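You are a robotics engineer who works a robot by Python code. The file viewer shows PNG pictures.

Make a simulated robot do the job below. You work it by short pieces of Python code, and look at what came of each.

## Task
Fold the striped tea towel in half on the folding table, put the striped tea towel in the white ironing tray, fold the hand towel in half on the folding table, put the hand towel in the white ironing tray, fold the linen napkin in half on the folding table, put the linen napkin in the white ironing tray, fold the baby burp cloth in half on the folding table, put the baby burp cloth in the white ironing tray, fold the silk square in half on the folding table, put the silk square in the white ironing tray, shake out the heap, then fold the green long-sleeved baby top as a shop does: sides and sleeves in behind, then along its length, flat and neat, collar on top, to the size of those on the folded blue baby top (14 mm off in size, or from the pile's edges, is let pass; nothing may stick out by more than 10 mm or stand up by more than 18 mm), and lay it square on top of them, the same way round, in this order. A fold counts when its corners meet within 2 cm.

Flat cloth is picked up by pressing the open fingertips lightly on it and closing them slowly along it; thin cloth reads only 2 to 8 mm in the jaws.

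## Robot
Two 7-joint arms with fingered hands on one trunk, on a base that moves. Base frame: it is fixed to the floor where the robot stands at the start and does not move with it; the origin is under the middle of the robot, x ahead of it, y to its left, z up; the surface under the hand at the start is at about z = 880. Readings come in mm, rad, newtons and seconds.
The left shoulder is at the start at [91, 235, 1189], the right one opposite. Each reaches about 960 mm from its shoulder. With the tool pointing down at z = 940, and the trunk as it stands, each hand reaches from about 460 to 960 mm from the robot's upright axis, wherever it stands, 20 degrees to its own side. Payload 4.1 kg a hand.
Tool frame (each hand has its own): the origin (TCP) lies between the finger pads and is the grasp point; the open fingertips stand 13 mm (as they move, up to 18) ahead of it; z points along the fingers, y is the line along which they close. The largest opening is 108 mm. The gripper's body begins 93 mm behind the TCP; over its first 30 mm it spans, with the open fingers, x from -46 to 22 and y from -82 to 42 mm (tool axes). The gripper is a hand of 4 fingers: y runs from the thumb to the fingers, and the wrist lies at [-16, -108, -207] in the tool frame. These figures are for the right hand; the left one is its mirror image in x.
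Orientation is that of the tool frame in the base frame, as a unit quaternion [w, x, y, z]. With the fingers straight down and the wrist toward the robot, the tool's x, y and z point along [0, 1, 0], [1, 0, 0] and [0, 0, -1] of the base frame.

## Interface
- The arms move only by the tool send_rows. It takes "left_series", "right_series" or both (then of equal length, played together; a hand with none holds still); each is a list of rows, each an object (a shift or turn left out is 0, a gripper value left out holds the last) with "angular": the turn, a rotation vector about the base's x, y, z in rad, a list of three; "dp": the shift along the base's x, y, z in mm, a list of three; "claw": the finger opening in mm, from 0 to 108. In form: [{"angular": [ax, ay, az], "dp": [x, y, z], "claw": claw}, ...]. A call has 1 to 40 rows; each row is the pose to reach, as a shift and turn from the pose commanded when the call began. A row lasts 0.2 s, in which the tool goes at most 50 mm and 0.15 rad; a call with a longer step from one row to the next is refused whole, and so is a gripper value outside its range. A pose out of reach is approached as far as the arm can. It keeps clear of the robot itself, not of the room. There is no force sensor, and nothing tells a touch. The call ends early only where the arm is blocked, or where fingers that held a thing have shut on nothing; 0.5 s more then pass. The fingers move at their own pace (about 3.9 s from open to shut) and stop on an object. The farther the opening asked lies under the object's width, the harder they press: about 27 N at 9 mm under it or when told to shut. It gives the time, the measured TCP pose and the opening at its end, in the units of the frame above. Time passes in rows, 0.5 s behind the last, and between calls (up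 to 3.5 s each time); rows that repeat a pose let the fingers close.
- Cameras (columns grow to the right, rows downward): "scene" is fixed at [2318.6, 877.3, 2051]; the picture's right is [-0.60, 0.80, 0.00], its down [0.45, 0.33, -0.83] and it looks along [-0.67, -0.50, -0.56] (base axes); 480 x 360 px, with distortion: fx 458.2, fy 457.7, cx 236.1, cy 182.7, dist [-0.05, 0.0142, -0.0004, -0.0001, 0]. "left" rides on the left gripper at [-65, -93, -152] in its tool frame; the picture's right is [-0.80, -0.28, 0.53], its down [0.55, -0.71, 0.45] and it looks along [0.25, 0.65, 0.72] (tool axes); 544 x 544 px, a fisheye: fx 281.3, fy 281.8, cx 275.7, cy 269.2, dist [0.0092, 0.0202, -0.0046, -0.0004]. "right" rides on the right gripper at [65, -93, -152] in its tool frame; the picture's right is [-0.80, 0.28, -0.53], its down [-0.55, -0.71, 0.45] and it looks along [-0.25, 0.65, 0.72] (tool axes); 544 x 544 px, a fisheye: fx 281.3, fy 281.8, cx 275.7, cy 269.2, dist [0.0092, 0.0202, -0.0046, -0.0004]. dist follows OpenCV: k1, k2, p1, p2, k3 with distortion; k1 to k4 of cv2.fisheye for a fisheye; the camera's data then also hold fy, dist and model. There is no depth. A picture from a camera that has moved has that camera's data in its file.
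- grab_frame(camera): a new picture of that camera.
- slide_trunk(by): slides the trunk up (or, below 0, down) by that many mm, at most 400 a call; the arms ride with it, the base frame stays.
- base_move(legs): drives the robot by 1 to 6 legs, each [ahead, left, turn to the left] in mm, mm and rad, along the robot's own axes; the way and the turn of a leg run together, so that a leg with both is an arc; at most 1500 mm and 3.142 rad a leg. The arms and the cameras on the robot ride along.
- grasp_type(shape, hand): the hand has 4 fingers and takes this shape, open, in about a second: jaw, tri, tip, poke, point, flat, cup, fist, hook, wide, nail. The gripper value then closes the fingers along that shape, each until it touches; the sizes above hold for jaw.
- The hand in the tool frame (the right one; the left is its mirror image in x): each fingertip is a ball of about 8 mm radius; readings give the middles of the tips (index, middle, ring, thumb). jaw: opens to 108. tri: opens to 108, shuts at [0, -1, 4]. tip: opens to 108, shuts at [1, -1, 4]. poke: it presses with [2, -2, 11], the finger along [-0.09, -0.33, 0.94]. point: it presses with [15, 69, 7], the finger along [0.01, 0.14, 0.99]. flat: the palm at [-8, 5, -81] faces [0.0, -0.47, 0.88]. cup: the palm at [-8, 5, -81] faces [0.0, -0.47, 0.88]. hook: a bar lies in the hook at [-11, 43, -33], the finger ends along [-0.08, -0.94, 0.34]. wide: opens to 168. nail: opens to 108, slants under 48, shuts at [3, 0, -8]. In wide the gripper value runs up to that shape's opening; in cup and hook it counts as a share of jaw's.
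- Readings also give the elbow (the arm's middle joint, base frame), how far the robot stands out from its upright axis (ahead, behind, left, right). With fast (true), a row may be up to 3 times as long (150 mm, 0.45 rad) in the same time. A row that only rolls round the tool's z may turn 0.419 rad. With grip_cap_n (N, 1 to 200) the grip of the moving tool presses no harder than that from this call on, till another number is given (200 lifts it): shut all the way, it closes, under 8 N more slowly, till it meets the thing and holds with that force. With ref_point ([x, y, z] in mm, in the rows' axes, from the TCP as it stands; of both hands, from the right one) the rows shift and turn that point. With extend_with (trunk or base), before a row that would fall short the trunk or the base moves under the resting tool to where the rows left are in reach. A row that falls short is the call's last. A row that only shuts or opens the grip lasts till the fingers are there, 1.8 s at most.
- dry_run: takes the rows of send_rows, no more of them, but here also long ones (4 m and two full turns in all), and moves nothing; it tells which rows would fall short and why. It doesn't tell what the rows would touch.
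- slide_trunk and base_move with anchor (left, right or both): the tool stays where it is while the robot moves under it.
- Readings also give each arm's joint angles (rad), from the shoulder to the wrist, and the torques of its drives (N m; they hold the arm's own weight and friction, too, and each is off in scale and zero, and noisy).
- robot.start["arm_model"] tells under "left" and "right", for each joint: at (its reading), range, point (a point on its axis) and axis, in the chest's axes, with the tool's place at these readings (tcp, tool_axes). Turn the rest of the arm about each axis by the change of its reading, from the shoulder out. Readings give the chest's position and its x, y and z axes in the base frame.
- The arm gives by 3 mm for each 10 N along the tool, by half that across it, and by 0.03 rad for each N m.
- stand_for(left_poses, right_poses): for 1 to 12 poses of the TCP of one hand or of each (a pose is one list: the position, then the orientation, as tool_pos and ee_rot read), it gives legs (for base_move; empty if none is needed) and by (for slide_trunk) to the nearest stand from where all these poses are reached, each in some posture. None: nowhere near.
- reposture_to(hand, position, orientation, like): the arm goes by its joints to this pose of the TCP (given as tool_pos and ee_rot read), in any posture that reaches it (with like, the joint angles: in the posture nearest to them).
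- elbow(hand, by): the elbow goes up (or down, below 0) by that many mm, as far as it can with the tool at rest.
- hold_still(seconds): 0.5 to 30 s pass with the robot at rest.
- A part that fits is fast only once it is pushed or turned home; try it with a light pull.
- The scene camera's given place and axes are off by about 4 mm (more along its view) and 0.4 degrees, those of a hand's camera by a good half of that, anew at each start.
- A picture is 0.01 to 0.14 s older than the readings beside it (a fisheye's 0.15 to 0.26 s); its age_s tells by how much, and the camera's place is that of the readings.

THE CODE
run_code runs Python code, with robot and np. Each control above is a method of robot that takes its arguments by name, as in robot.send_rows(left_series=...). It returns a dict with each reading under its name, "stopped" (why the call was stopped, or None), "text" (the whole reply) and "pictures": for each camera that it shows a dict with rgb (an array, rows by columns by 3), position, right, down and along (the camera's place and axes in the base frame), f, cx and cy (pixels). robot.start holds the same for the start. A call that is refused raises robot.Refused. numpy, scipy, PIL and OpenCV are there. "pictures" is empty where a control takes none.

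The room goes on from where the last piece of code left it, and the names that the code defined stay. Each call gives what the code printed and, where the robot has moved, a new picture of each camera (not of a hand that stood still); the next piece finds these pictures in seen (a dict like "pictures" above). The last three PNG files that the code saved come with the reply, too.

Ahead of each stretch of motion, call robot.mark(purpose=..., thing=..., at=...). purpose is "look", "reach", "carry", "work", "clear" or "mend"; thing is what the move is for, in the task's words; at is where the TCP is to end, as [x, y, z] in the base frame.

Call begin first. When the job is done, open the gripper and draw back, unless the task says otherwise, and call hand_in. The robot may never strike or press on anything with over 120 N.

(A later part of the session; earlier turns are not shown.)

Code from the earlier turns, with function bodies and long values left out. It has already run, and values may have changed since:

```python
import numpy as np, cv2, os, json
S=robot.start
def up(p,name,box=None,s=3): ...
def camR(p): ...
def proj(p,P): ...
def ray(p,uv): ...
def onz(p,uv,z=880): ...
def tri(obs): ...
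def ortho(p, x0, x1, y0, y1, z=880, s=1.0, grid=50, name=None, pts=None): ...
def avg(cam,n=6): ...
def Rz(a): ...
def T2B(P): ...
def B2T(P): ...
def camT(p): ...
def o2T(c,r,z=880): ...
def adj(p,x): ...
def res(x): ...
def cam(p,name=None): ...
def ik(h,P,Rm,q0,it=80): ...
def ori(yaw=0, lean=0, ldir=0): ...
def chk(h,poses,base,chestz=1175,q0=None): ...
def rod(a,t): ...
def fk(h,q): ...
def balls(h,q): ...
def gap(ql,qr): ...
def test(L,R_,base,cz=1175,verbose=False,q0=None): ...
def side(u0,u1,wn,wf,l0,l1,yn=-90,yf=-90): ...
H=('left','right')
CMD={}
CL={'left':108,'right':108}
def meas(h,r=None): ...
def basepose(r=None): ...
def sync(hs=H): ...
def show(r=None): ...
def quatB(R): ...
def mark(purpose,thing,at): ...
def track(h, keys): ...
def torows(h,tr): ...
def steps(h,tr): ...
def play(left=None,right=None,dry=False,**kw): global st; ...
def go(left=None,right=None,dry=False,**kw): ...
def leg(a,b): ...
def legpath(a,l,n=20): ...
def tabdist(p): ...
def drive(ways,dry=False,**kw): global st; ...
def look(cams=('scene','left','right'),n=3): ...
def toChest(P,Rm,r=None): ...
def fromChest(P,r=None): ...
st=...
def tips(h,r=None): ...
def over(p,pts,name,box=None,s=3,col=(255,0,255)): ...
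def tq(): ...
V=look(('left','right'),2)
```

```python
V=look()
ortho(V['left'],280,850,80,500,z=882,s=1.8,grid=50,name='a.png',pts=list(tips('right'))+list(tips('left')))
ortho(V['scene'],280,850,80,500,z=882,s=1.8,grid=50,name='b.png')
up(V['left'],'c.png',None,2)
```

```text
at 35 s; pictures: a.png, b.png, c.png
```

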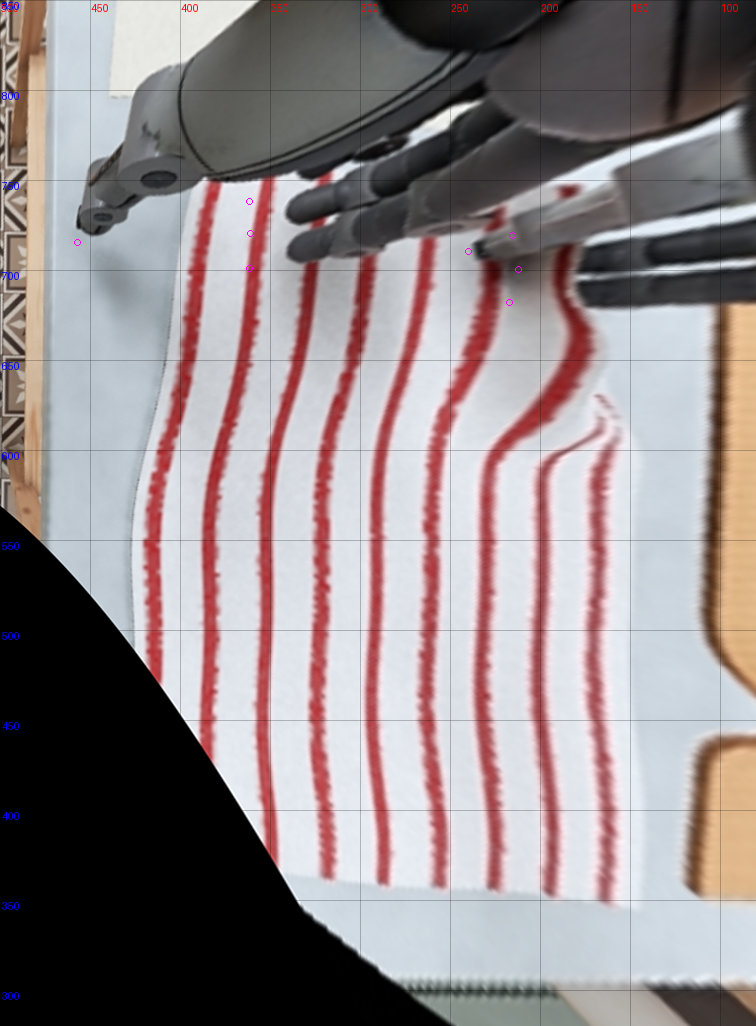

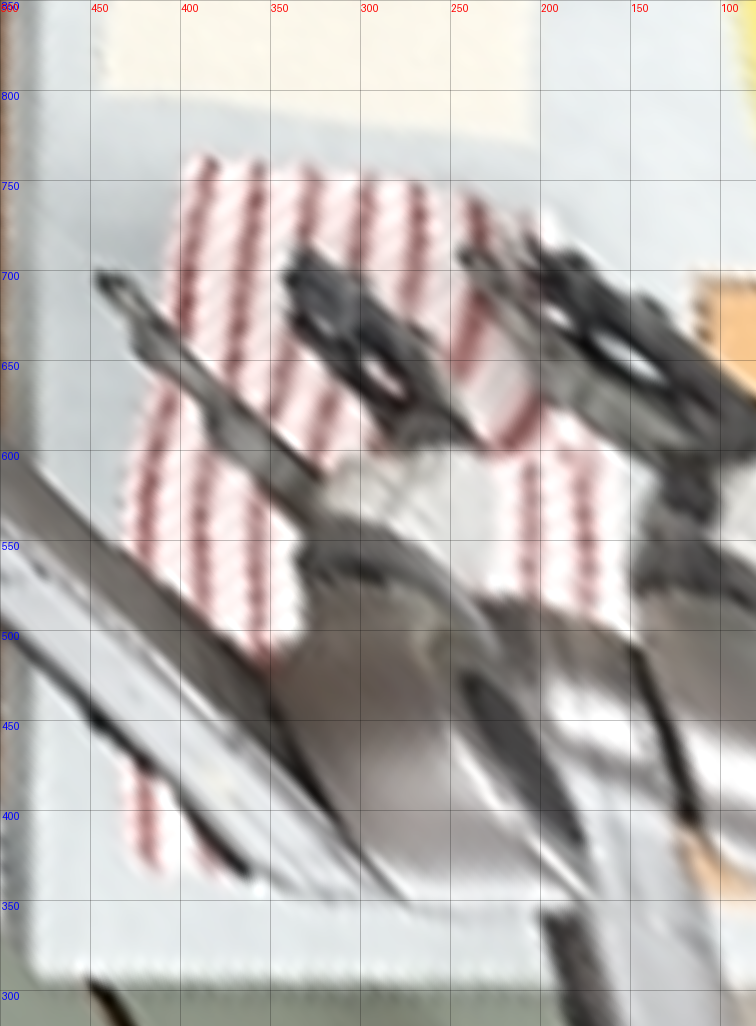

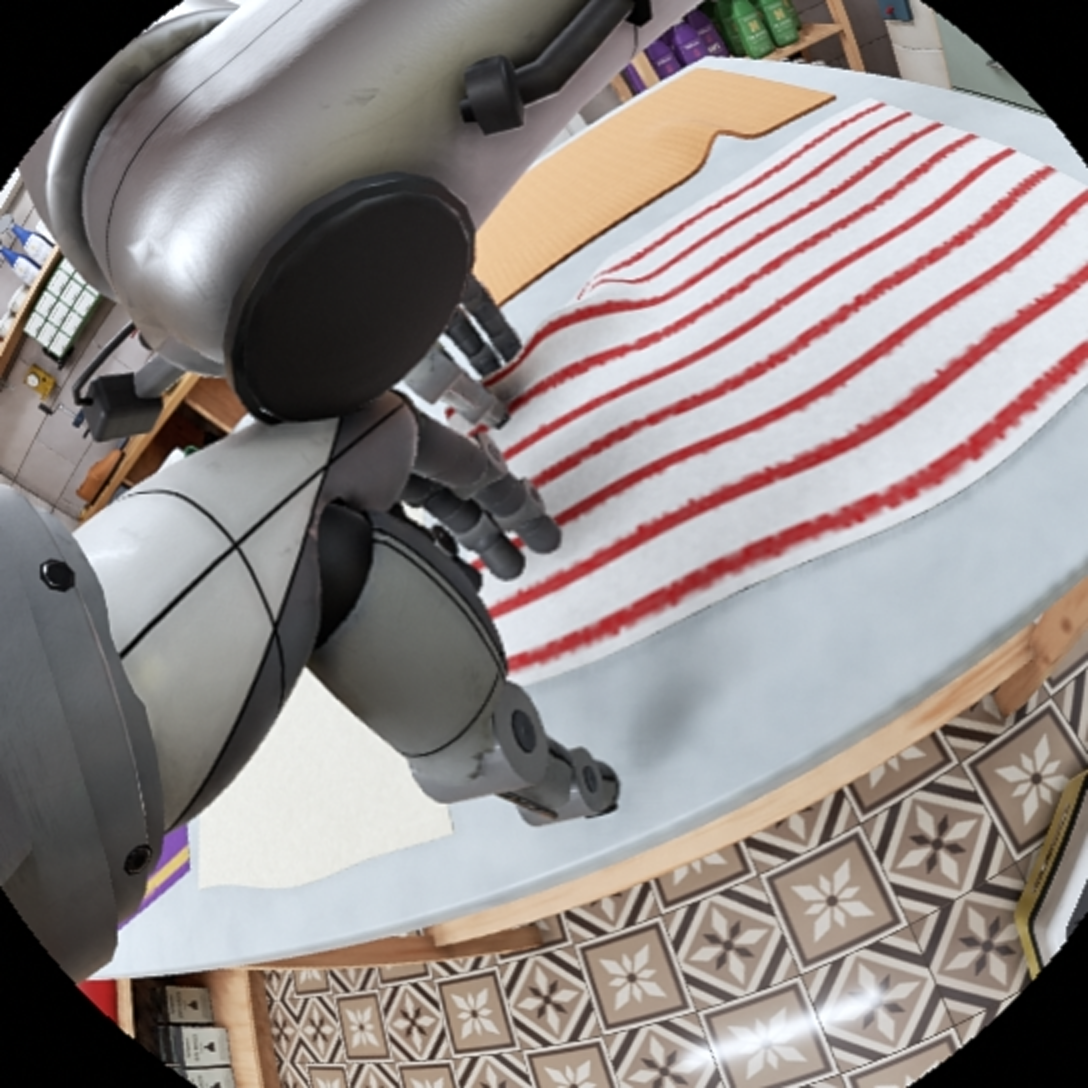

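```python
def qnow(): return {h:np.array(st[h+'_joint angles']) for h in H}
def pf(u0,u1,w,y,h=150): return [((u0,w,940),ori(y)),((u0,w,892),ori(y)),(((u0+u1)/2,w,892+h),ori(y)),((u1,w,900),ori(y)),((u1-70,w,905),ori(y))]
b=basepose()
for yl in (0,180):
    print('left yaw',yl)
    pre=[((710,410,950),ori(-45 if yl==0 else -135))]
    print(test(pre+pf(710,420,400,yl),[((710,226,950),ori(-45))]+pf(710,420,200,0),b,verbose=True,q0=qnow()))
```

```text
left yaw 0
   left [710 410 950] 0 0.35 [ 1.22  0.72 -1.23  2.05  0.73 -1.66  1.66] [ 430.  392. 1118.]
   right [710 226 950] 0 0.82 [ 1.33  0.6  -1.25  1.48  0.88 -1.18  1.1 ] [ 453. -337. 1142.]
   left [710 400 940] 0 0.29 [ 1.65  0.57 -1.66  1.83  1.26 -1.71  2.54] [ 463.  295. 1247.]
   right [710 200 940] 0 1.0 [ 1.36  0.6  -1.19  1.19  1.55 -0.92 -0.13] [ 455. -335. 1157.]
   left [710 400 892] 0 0.34 [ 1.59  0.54 -1.71  1.8   1.19 -1.67  2.57] [ 467.  290. 1218.]
   right [710 200 892] 0 0.97 [ 1.31  0.57 -1.21  1.15  1.52 -0.87 -0.16] [ 454. -330. 1131.]
   left [ 565.  400. 1042.] 0 0.31 [ 2.1   0.38 -1.73  1.85  1.72 -1.61  2.7 ] [ 418.  174. 1388.]
   right [ 565.  200. 1042.] 0 0.85 [ 1.35  1.03 -1.1   1.67  1.65 -1.03 -0.03] [ 386. -474. 1214.]
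   left [420 400 900] 0 0.14 [ 2.26 -0.14 -1.96  1.65  1.95 -1.25  2.87] [ 346.  -12. 1349.]
   right [420 200 900] 0 0.6 [ 1.01  1.3  -1.13  1.91  1.59 -0.77 -0.17] [ 286. -562. 1170.]
   left [350 400 905] 0 0.14 [ 2.3  -0.26 -1.86  1.51  2.02 -1.34  2.86] [ 318.  -48. 1333.]
   right [350 200 905] 0 0.53 [ 0.93  1.46 -1.09  1.98  1.71 -0.73 -0.3 ] [ 234. -589. 1195.]
(0, np.float64(0.14), 10)
left yaw 180
   left [710 410 950] 0 0.71 [ 1.24  0.87 -1.1   1.81  1.66 -1.01 -0.31] [ 410.  439. 1152.]
   right [710 226 950] 0 0.82 [ 1.33  0.6  -1.25  1.48  0.88 -1.18  1.1 ] [ 453. -337. 1142.]
   left [710 400 940] 0 0.51 [ 1.31  0.63 -1.03  1.35  2.02 -1.5  -1.25] [ 449.  354. 1146.]
   right [710 200 940] 0 1.0 [ 1.36  0.6  -1.19  1.19  1.55 -0.92 -0.13] [ 455. -335. 1157.]
   left [710 400 892] 0 0.55 [ 1.26  0.6  -1.06  1.32  1.97 -1.46 -1.3 ] [ 446.  349. 1120.]
   right [710 200 892] 0 0.97 [ 1.31  0.57 -1.21  1.15  1.52 -0.87 -0.16] [ 454. -330. 1131.]
   left [ 565.  400. 1042.] 0 0.61 [ 1.46  0.57 -1.    1.62  2.06 -1.4  -0.86] [ 463.  315. 1195.]
   right [ 565.  200. 1042.] 0 0.85 [ 1.35  1.03 -1.1   1.67  1.65 -1.03 -0.03] [ 386. -474. 1214.]
   left [420 400 900] 0 0.73 [ 1.35  0.32 -1.22  1.7   1.77 -1.11 -0.68] [ 464.  237. 1118.]
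   right [420 200 900] 0 0.6 [ 1.01  1.3  -1.13  1.91  1.59 -0.77 -0.17] [ 286. -562. 1170.]
   left [350 400 905] 0 0.61 [ 1.4   0.2  -1.25  1.69  1.71 -1.06 -0.56] [ 461.  188. 1121.]
   right [350 200 905] 0 0.53 [ 0.93  1.46 -1.09  1.98  1.71 -0.73 -0.3 ] [ 234. -589. 1195.]
(0, np.float64(0.51), 17)
at 35 s; pictures: none, as the robot has not moved
```

```python
CL['right']=16
mark('mend','striped tea towel',(700,200,935))
go([(10,(712,420,935),ori(-125),70),(4,(712,425,945),ori(-150),62),(5,(705,410,935),ori(180),60)],
   [(1,(711,226,890.5),None,74),(10,None,None,74),(2,(711,224,925),ori(-85),74),(12,(695,200,935),ori(0),60)]); tq()
V=look()
ortho(V['left'],280,850,80,500,z=882,s=1.8,grid=50,name='a.png',pts=list(tips('right'))+list(tips('left')))
ortho(V['right'],280,850,80,500,z=882,s=1.8,grid=50,name='b.png',pts=list(tips('right'))+list(tips('left')))
ortho(V['scene'],280,850,80,500,z=882,s=1.8,grid=50,name='c.png')
```

```text
t 35.8 stopped None base [281.8 883.9 -53.7] chest z 1174.1
  left [711.3 412.8 920. ] off cmd [  6.3   2.8 -15. ] rot 1.378 open 75.7 q [ 1.07  0.87 -1.1   2.03  1.   -1.04  0.58]
  right [710.4 226.2 893.4] off cmd [ 15.4  26.2 -41.6] rot 1.569 open 76.1 q [ 1.3   0.37 -1.26  1.28  0.7  -1.62  1.78]
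torques [15.49, 5.59, 14.23, 1.7, -1.52, 0.57, -0.01] [16.76, 5.21, 7.64, 0.54, -0.81, -0.19, 0.09]
tips [[-8.6, 45.5, 3.7], [10.4, 46.0, 4.0], [27.7, 47.3, 0.0], [5.1, -45.3, 2.1]] [[9.0, 43.4, 4.6], [-9.7, 47.5, 2.9], [-28.1, 42.3, -0.3], [-5.2, -47.2, 1.3]]
at 36 s; pictures: scene, right, left, a.png, b.png, c.png
```

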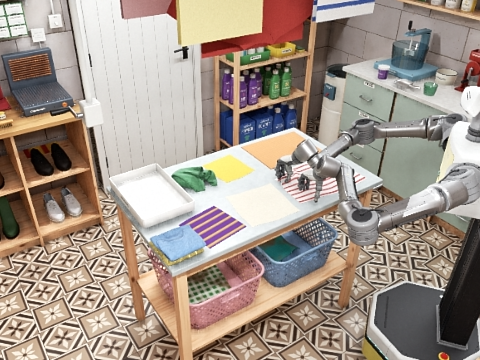

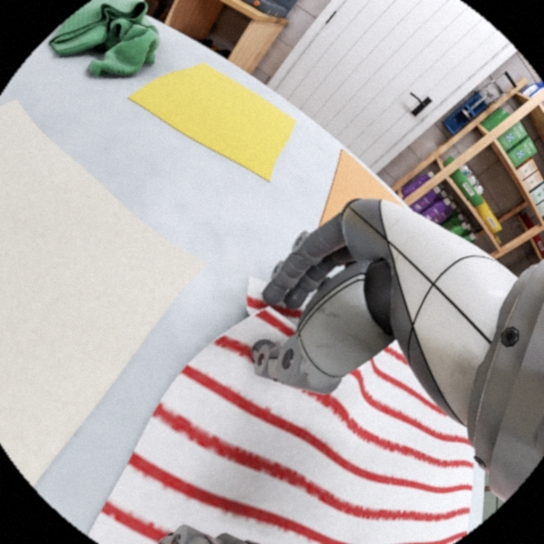

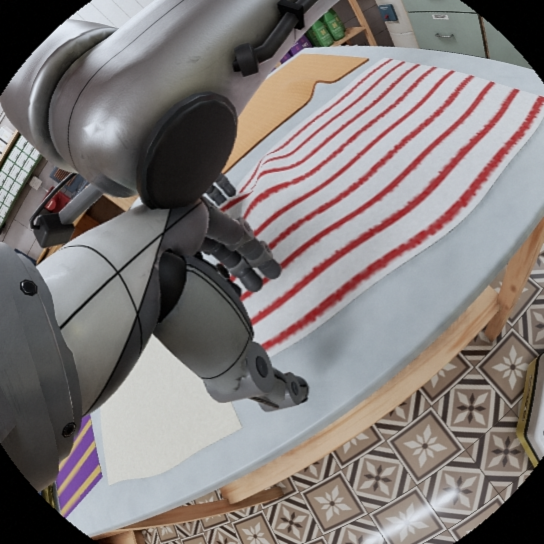

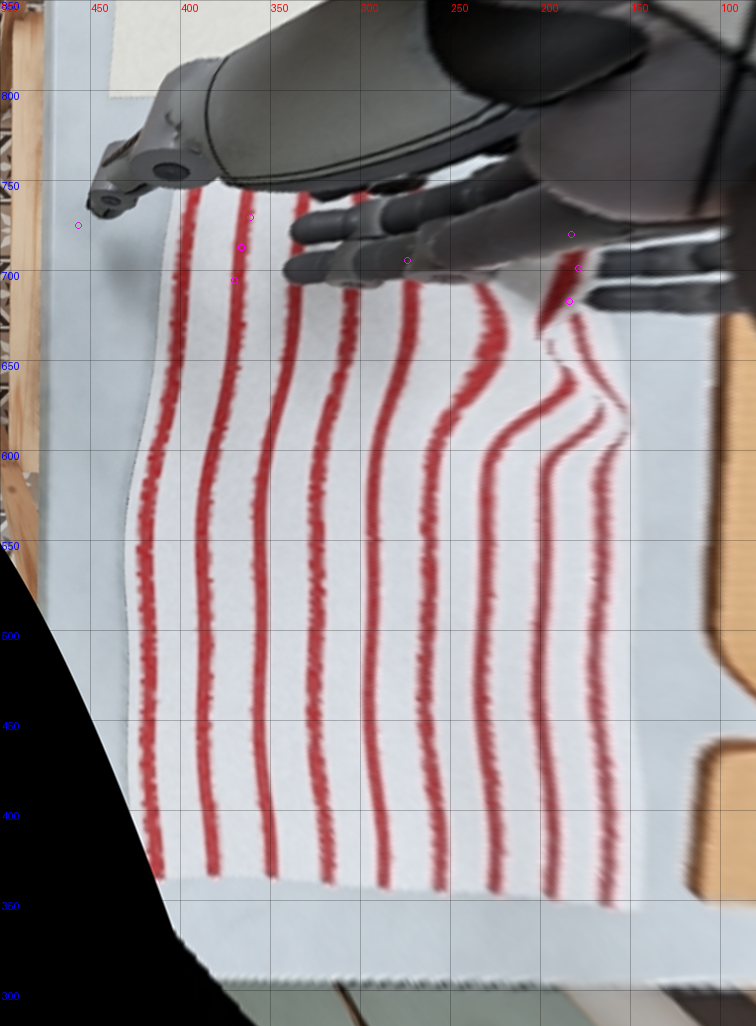

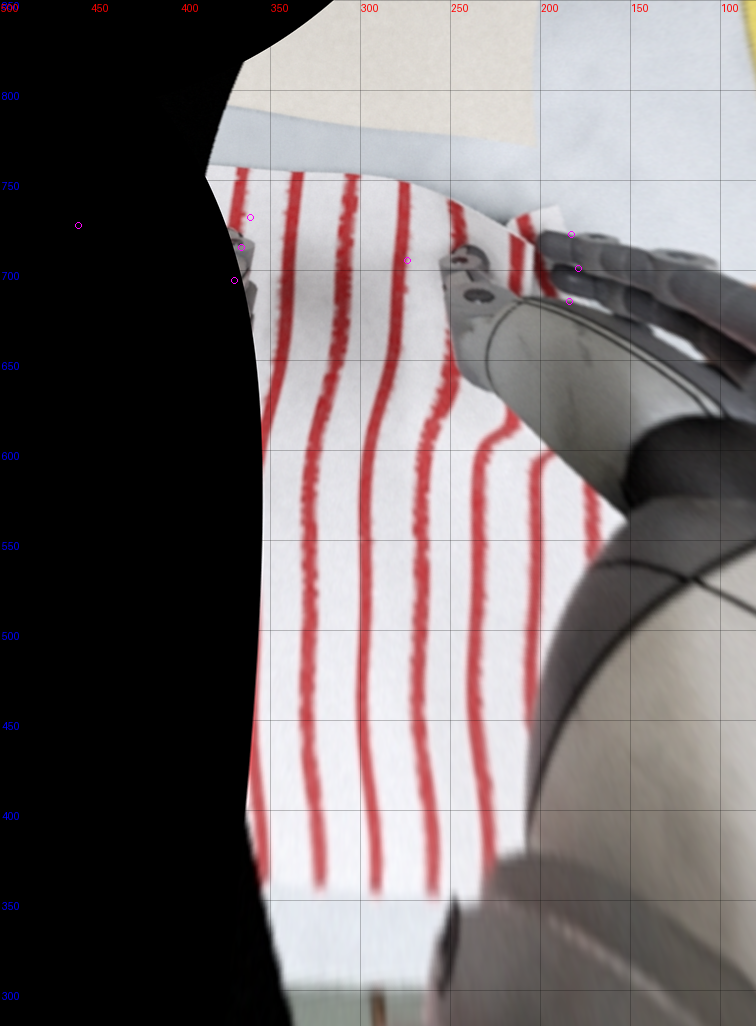

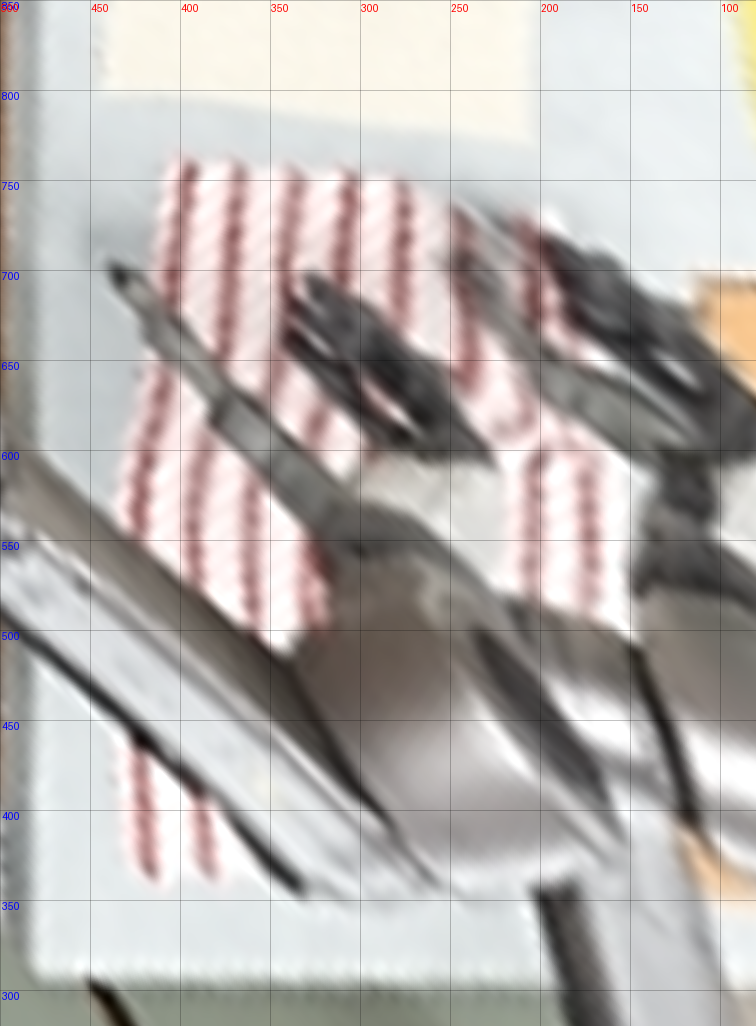

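```python
print(st['text'][st['text'].find('right_elbow'):])
V=look(('left','right'),1)
print(V['right']['age_s'],V['left']['age_s'])
over(V['right'],list(tips('right')),'a.png',(140,210,400,490),3)
up(V['left'],'b.png',None,2)
```

```text
right_elbow: [444.0, 226.0, 1099.0]
left joints allow a turn about the tool's z of: [0.0, -0.698]
right joints allow a turn about the tool's z of: [0.0, -2.269]
trunk travel left (down, up): [-681.0, 259.0]
robot x, y, heading: [547.7, 748.8, -1.261]
stands out: [840.0, 290.0, 530.0, 330.0]
chest position: [550.7, 741.6, 1174.1]
chest axes: [[0.3055, -0.9522, -0.0042], [0.9522, 0.3055, -0.0008], [0.002, -0.0037, 1.0]]
0.158 0.208
at 36 s; pictures: a.png, b.png
```

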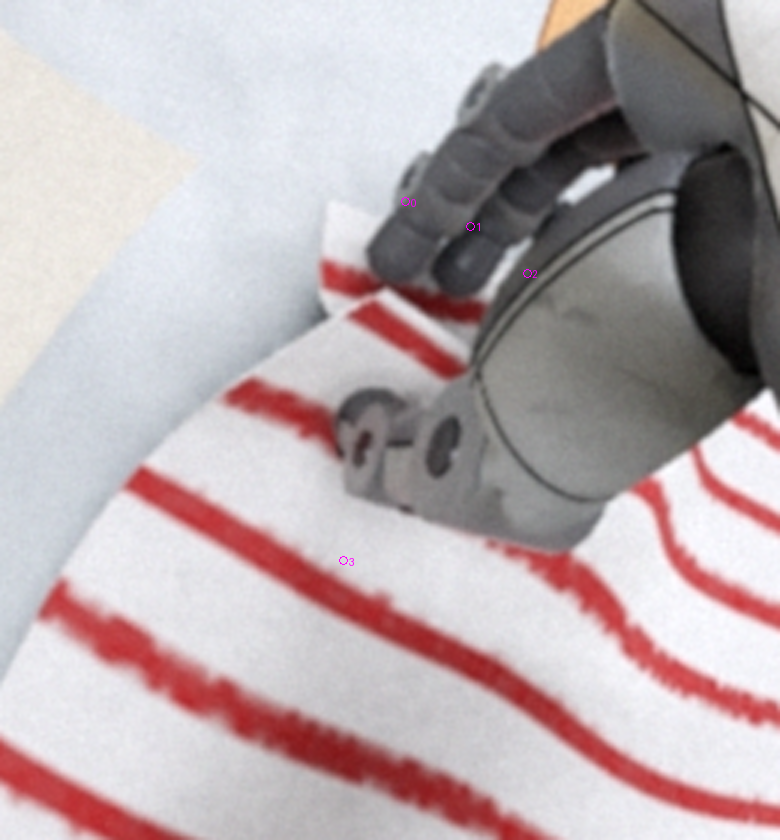

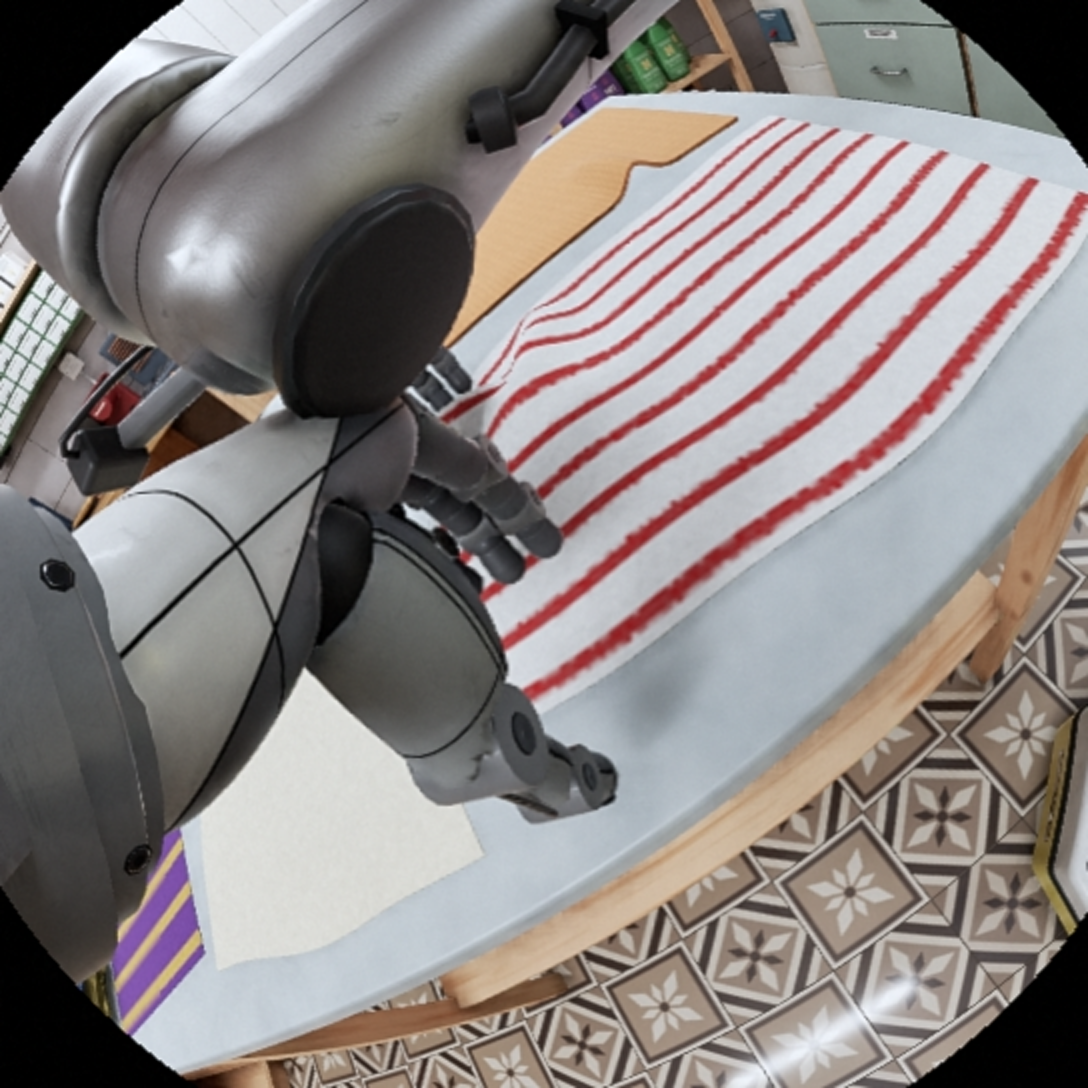

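```python
print(st['text'][:400]); print([k for k in st.keys()])
for k in st:
    if k not in S: print(k,st[k])
st=robot.hold_still(seconds=0.5); sync(); show(); tq()
V=look(('left','right'),1)
over(V['right'],list(tips('right')),'a.png',(140,210,400,490),3)
ortho(V['right'],560,800,120,400,z=882,s=3,grid=20,name='c.png',pts=list(tips('right')))
```

```text
time_s: 35.8
left_tool_pos: [805.5, 165.8, 920.0]
left_ee_rot: [0.007, 0.967, -0.255, -0.002]
left_opening: 75.7
left_shape: jaw
left_fingertips: [[-8.6, 45.5, 3.7], [10.4, 46.0, 4.0], [27.7, 47.3, 0.0], [5.1, -45.3, 2.1]]
left_joint angles: [1.073, 0.873, -1.1, 2.03, 0.995, -1.042, 0.581]
left_joint torques: [15.49, 5.59, 14.23, 1.7, -1.52, 0.57, -0.01]
left_elbow: [1102.0, 512.0, 1098.0]
left ha
['stopped', 'text', 'time_s', 'left_tool_pos', 'left_ee_rot', 'left_opening', 'left_shape', 'left_fingertips', 'left_joint angles', 'left_joint torques', 'left_elbow', 'left hand out of reach, approached as far as the arm can', 'right_tool_pos', 'right_ee_rot', 'right_opening', 'right_shape', 'right_fingertips', 'right_joint angles', 'right_joint torques', 'right_elbow', "left joints allow a turn about the tool's z of", "right joints allow a turn about the tool's z of", 'trunk travel left (down, up)', 'robot x, y, heading', 'stands out', 'chest position', 'chest axes', 'pictures']
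left hand out of reach, approached as far as the arm can row 4 (row 4: the arm would meet the other arm; short by 2.0 mm and 0.052 rad)
left joints allow a turn about the tool's z of [0.0, -0.698]
right joints allow a turn about the tool's z of [0.0, -2.269]
t 36.9 stopped None base [281.8 883.9 -53.7] chest z 1174.1
  left [711.2 412.7 919.7] off cmd [0. 0. 0.] rot 0.000 open 75.7 q [ 1.07  0.87 -1.1   2.03  1.   -1.04  0.58]
  right [710.4 225.3 893.6] off cmd [0. 0. 0.] rot 0.000 open 37.8 q [ 1.3   0.37 -1.27  1.28  0.7  -1.62  1.79]
torques [15.92, 5.25, 14.23, 1.78, -1.45, 0.54, -0.04] [17.25, 3.98, 8.03, 1.92, -0.46, -0.09, -0.01]
tips [[-8.6, 45.5, 3.7], [10.4, 46.0, 4.0], [27.7, 47.3, 0.0], [5.1, -45.3, 2.1]] [[7.8, 23.3, 4.4], [-10.1, 29.0, 4.5], [-27.1, 21.7, -0.8], [-1.0, -22.4, 2.0]]
at 37 s; pictures: scene, right, a.png, c.png
```

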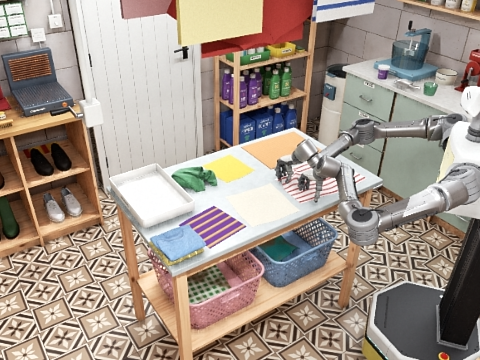

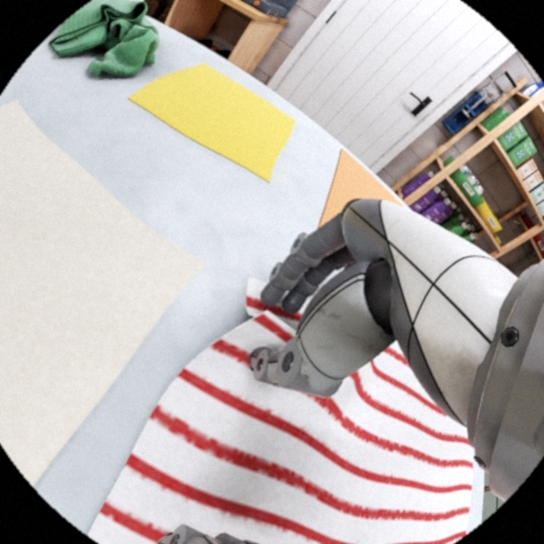

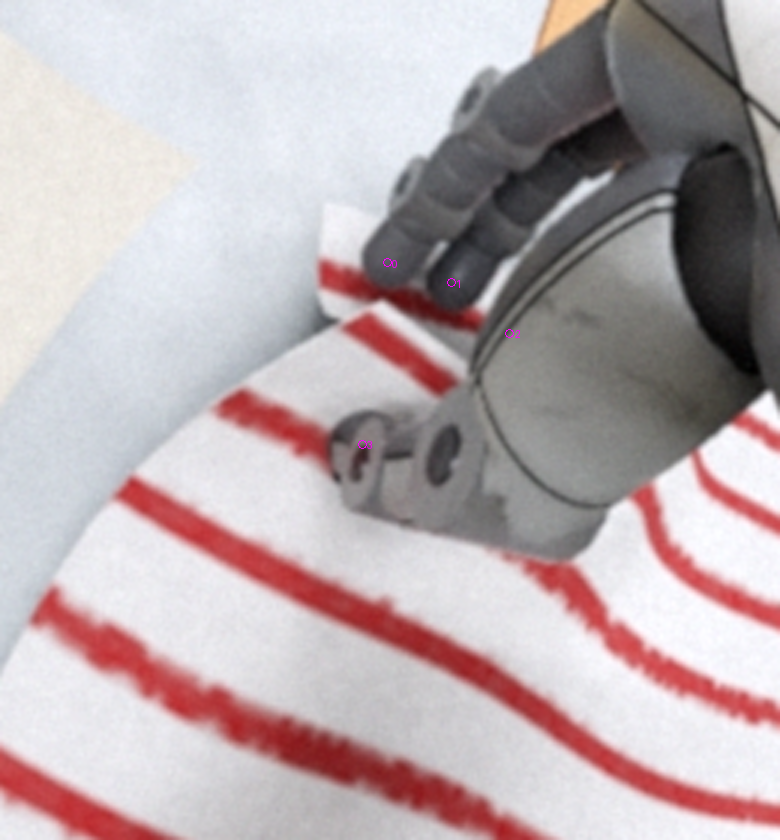

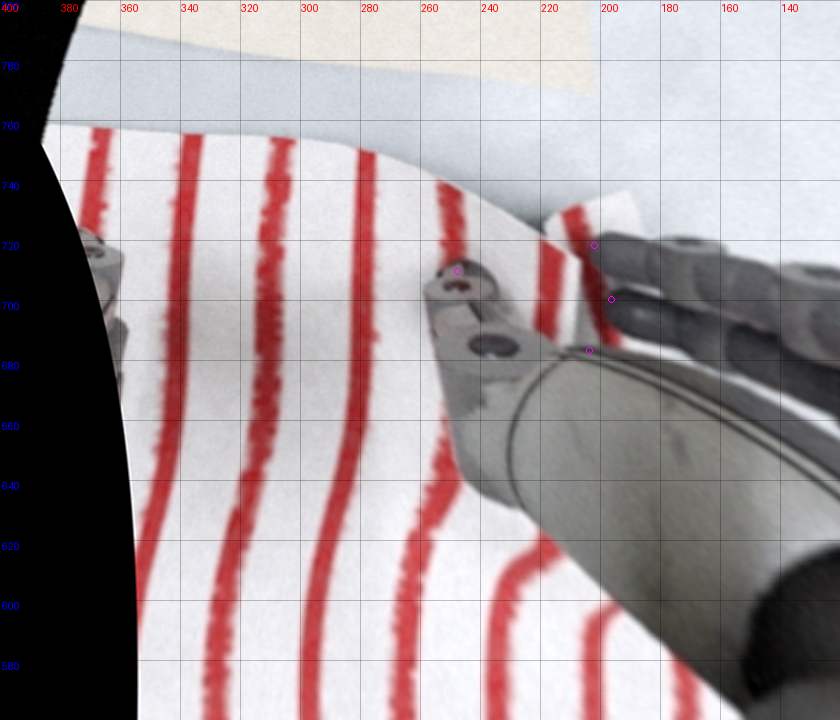

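```python
def short(r): 
    return [f'{k}: {v}' for k,v in r.items() if 'reach' in k or 'block' in k]
def play(left=None,right=None,dry=False,**kw):
    global st
    tr={h:v for h,v in(('left',left),('right',right)) if v}
    n=max(len(v) for v in tr.values())
    for h in tr: tr[h]=list(tr[h])+[tr[h][-1]]*(n-len(tr[h]))
    if dry:
        print('steps',{h:steps(h,tr[h]) for h in tr},'rows',n)
        k=int(np.ceil(n/40)); idx=list(range(n-1,-1,-k))[::-1]
        r=robot.dry_run(**{h+'_series':torows(h,[tr[h][i] for i in idx]) for h in tr}); print(r['text'][:900]); return r
    for i in range(0,n,40):
        r=robot.send_rows(**{h+'_series':torows(h,tr[h][i:i+40]) for h in tr},**kw); st=r
        for h in tr: e=tr[h][i:i+40][-1]; CMD[h]=(e[0],e[1]); CL[h]=e[2]
        if r['stopped'] or short(r):
            print('ENDED EARLY',r['stopped'],short(r)); sync(tuple(tr)); break
    show(); return r
CMD['right']=(np.array([711,226,890.5]),ori(-90,1.2,90)); CL['right']=38; CL['left']=76
Lk=[(6,(725,470,945),ori(-110),66),(6,(725,470,945),ori(-150),62)]
Rk=[(1,(711,225,890),None,46),(9,(711,204,890),None,84),(3,None,None,84)]
go(Lk,Rk,dry=True)
go(Lk,Rk); tq(); print(tips('right').round(1))
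V=look(('left','right'),1)
over(V['right'],list(tips('right')),'a.png',(140,210,400,490),3)
ortho(V['right'],560,800,120,400,z=882,s=3,grid=20,name='c.png',pts=list(tips('right')))
```

```text
steps {'left': (np.float64(15.9), np.float64(0.116)), 'right': (np.float64(3.2), np.float64(0.0))} rows 13
every row is in reach
left fingertips at the last pose, as now bent (base frame): [[789.0, 216.0, 941.0], [793.0, 197.0, 941.0], [796.0, 179.0, 945.0], [881.0, 220.0, 942.0]]
right fingertips at the last pose, as now bent (base frame): [[739.0, -58.0, 887.0], [720.0, -56.0, 887.0], [706.0, -44.0, 891.0], [745.0, -9.0, 888.0]]
t 40.3 stopped None base [281.8 884.  -53.7] chest z 1174.4
  left [724.4 469.9 945.4] off cmd [-0.6 -0.1  0.4] rot 0.008 open 62.3 q [ 1.16  0.96 -1.    1.88  1.84 -1.14 -0.63]
  right [710.5 205.2 894.3] off cmd [-0.5  1.2  4.3] rot 0.011 open 68.0 q [ 1.31  0.37 -1.26  1.21  0.71 -1.57  1.74]
torques [16.82, 5.45, 13.85, -0.38, -0.49, 0.45, 0.03] [15.7, 5.47, 6.14, 0.24, -0.62, -0.01, 0.05]
tips [[-8.3, 38.1, 3.1], [10.3, 39.2, 3.8], [27.2, 41.2, 0.2], [4.4, -39.0, 3.1]] [[7.9, 37.3, 4.5], [-9.5, 43.6, 4.7], [-27.9, 38.5, -0.1], [-4.5, -39.7, 3.4]]
[[718.4 167.8 890.2]
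 [701.  161.5 890. ]
 [682.6 166.7 894.7]
 [706.  244.8 890.5]]
at 40 s; pictures: scene, right, left, a.png, c.png
```

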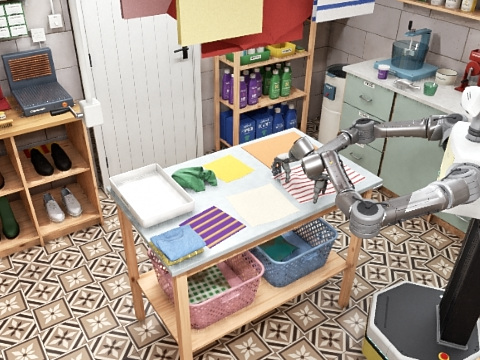

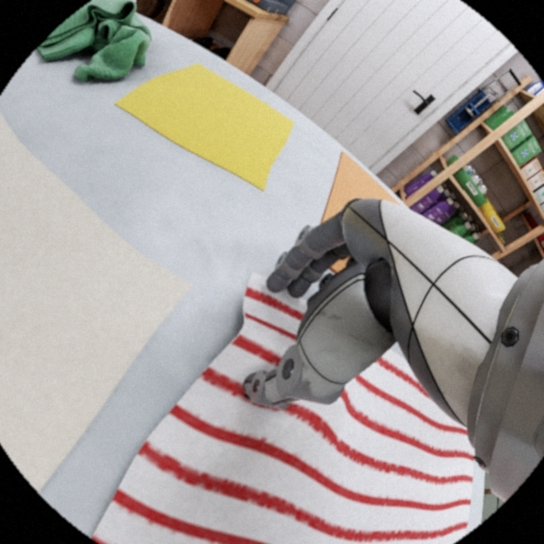

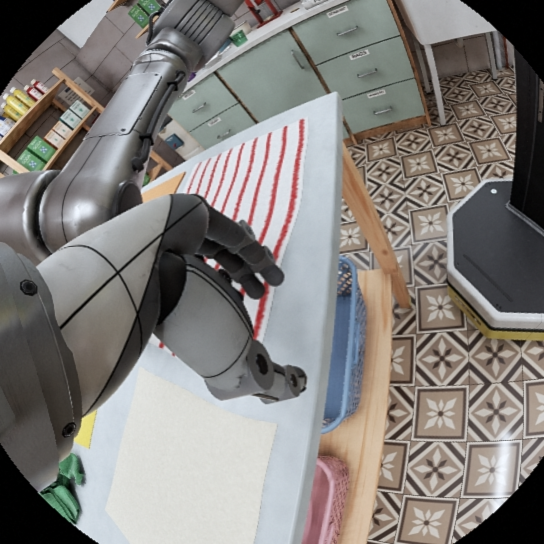

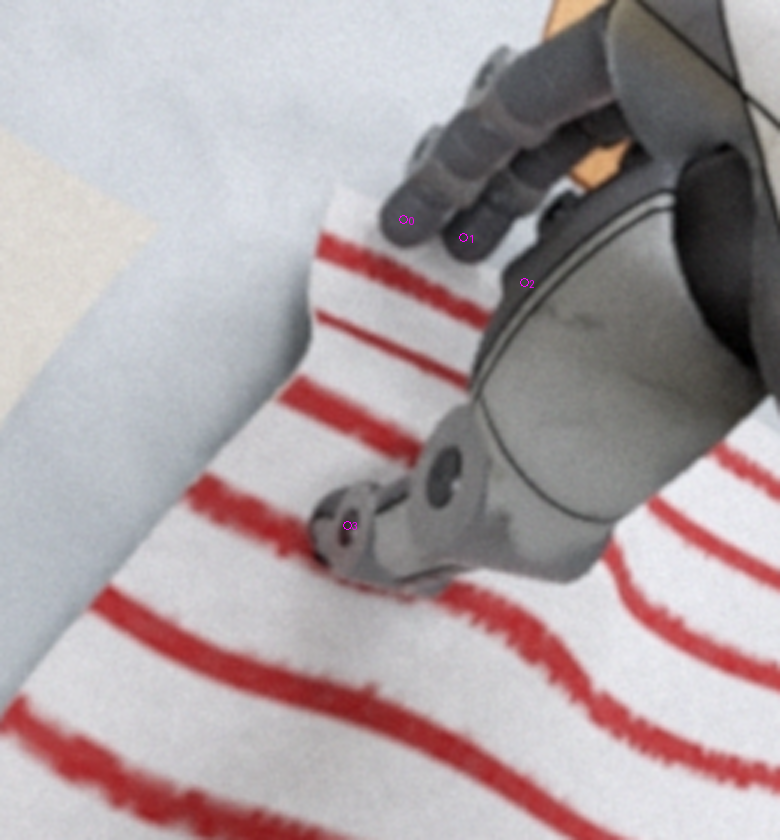

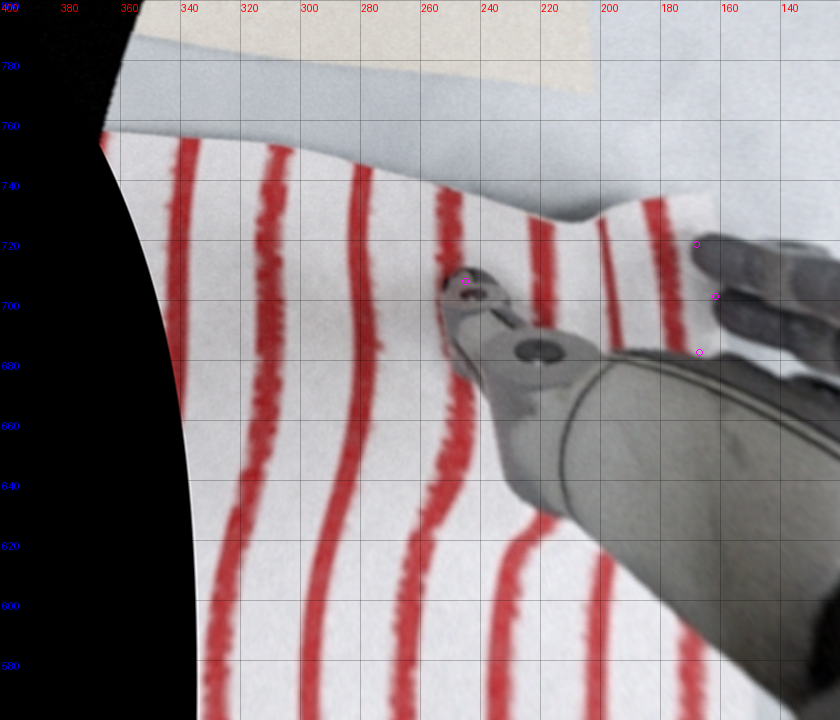

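```python
Rk=[(1,(711,205,892),None,84),(6,(711,218,892),None,96),(2,None,None,96)]
go(None,Rk); tq(); print(tips('right').round(1))
V=look(('right',),1)
ortho(V['right'],500,800,120,400,z=882,s=3,grid=20,name='c.png',pts=list(tips('right')))
```

```text
t 43.2 stopped None base [281.8 884.  -53.7] chest z 1174.4
  left [724.8 469.4 945.1] off cmd [-0.2 -0.6  0.1] rot 0.006 open 62.3 q [ 1.16  0.96 -1.    1.88  1.84 -1.14 -0.63]
  right [710.5 217.8 893.2] off cmd [-0.5 -0.2  1.2] rot 0.003 open 94.4 q [ 1.3   0.37 -1.26  1.25  0.69 -1.61  1.77]
torques [16.24, 5.55, 14.54, -0.32, -0.32, 0.49, -0.07] [19.36, 4.49, 8.87, 1.82, -1.75, -0.08, 0.05]
tips [[-8.3, 38.1, 3.1], [10.3, 39.2, 3.8], [27.2, 41.2, 0.2], [4.4, -39.0, 3.1]] [[9.0, 55.6, 3.2], [-10.2, 55.7, 3.6], [-28.1, 55.8, 1.3], [-6.1, -56.1, 1.7]]
[[719.5 162.1 891. ]
 [700.3 162.1 890.6]
 [682.4 162.  892.9]
 [704.4 273.9 890.5]]
at 43 s; pictures: scene, right, c.png
```

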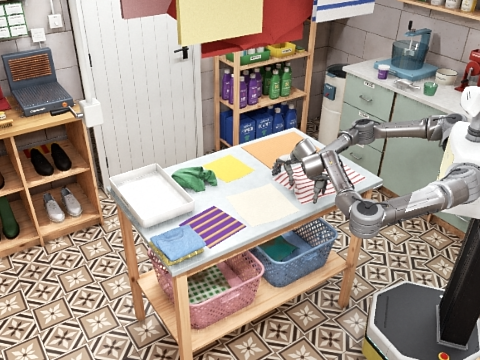

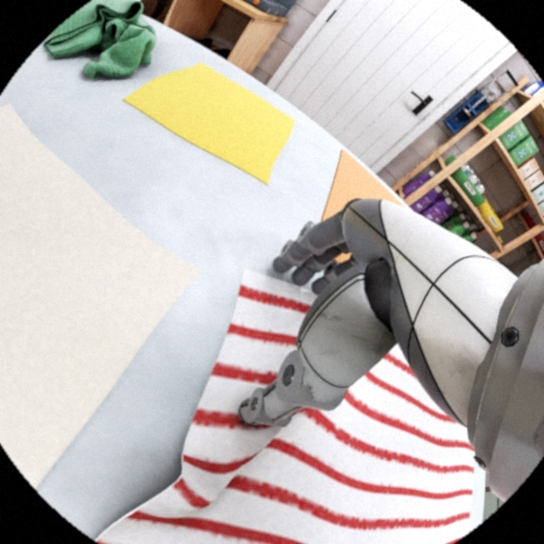

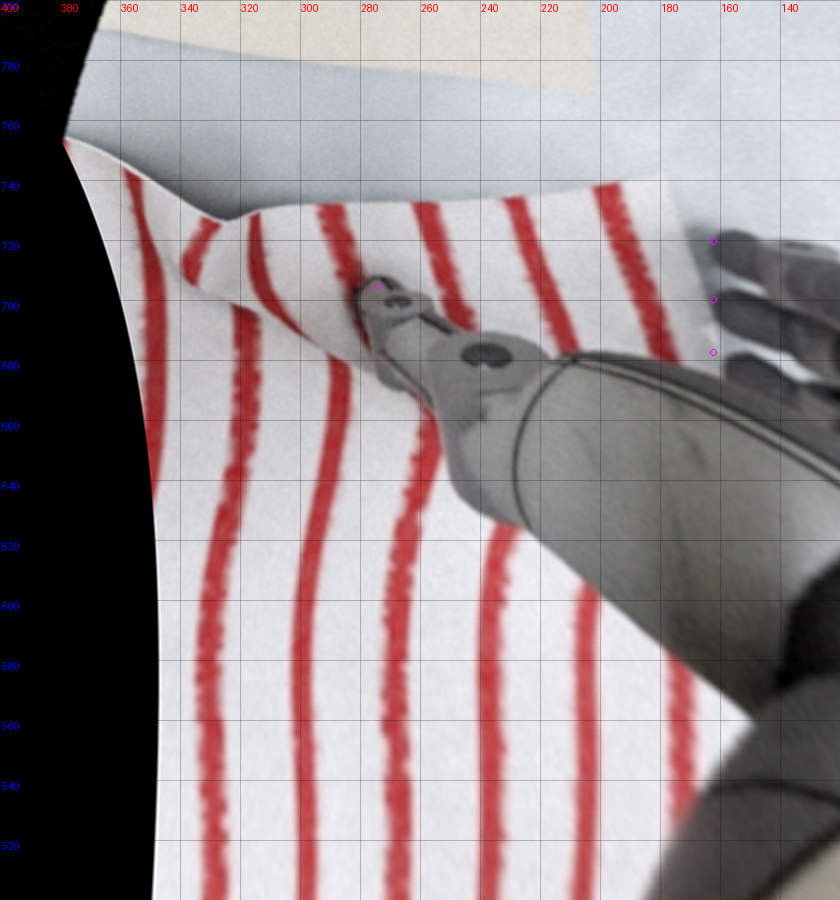

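```python
mark('reach','striped tea towel',(700,200,925))
Lk=[(5,(730,460,950),ori(-165),58),(9,(720,385,930),ori(180),56)]
Rk=[(2,(709,216,920),ori(-82),90),(6,(700,200,935),ori(-40),70),(6,(700,200,925),ori(0),56)]
r=go(Lk,Rk,dry=True)
if 'every row' in r['text']:
    go(Lk,Rk); tq()
    V=look()
    ortho(V['left'],280,850,80,500,z=882,s=1.8,grid=50,name='a.png',pts=list(tips('right'))+list(tips('left')))
    ortho(V['right'],280,850,80,500,z=882,s=1.8,grid=50,name='b.png',pts=list(tips('right'))+list(tips('left')))
    ortho(V['scene'],280,850,80,500,z=882,s=1.8,grid=50,name='c.png')
```

```text
steps {'left': (np.float64(12.9), np.float64(0.052)), 'right': (np.float64(17.1), np.float64(0.122))} rows 14
every row is in reach
left fingertips at the last pose, as now bent (base frame): [[770.0, 157.0, 926.0], [764.0, 140.0, 926.0], [758.0, 123.0, 930.0], [840.0, 121.0, 927.0]]
right fingertips at the last pose, as now bent (base frame): [[783.0, -42.0, 921.0], [777.0, -60.0, 921.0], [771.0, -77.0, 924.0], [673.0, -21.0, 923.0]]
t 47.4 stopped None base [281.8 883.9 -53.7] chest z 1173.8
  left [719.7 385.1 929.9] off cmd [-0.3  0.1 -0.1] rot 0.004 open 56.8 q [ 1.31  0.6  -1.    1.3   1.98 -1.53 -1.28]
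  right [699.3 200.1 925.1] off cmd [-0.7  0.1  0.1] rot 0.003 open 56.2 q [ 1.31  0.64 -1.14  1.28  1.47 -0.94 -0.08]
torques [19.23, 5.74, 13.11, 1.65, 0.29, 0.17, -0.04] [20.42, 6.91, 10.84, 1.29, -0.97, 0.61, 0.1]
tips [[-7.6, 35.9, 4.2], [10.3, 35.3, 3.9], [26.5, 37.2, -0.4], [4.2, -36.1, 3.5]] [[8.8, 35.8, 5.6], [-10.0, 35.7, 3.9], [-27.8, 35.3, -0.1], [-2.9, -36.0, 2.6]]
at 47 s; pictures: scene, right, left, a.png, b.png, c.png
```

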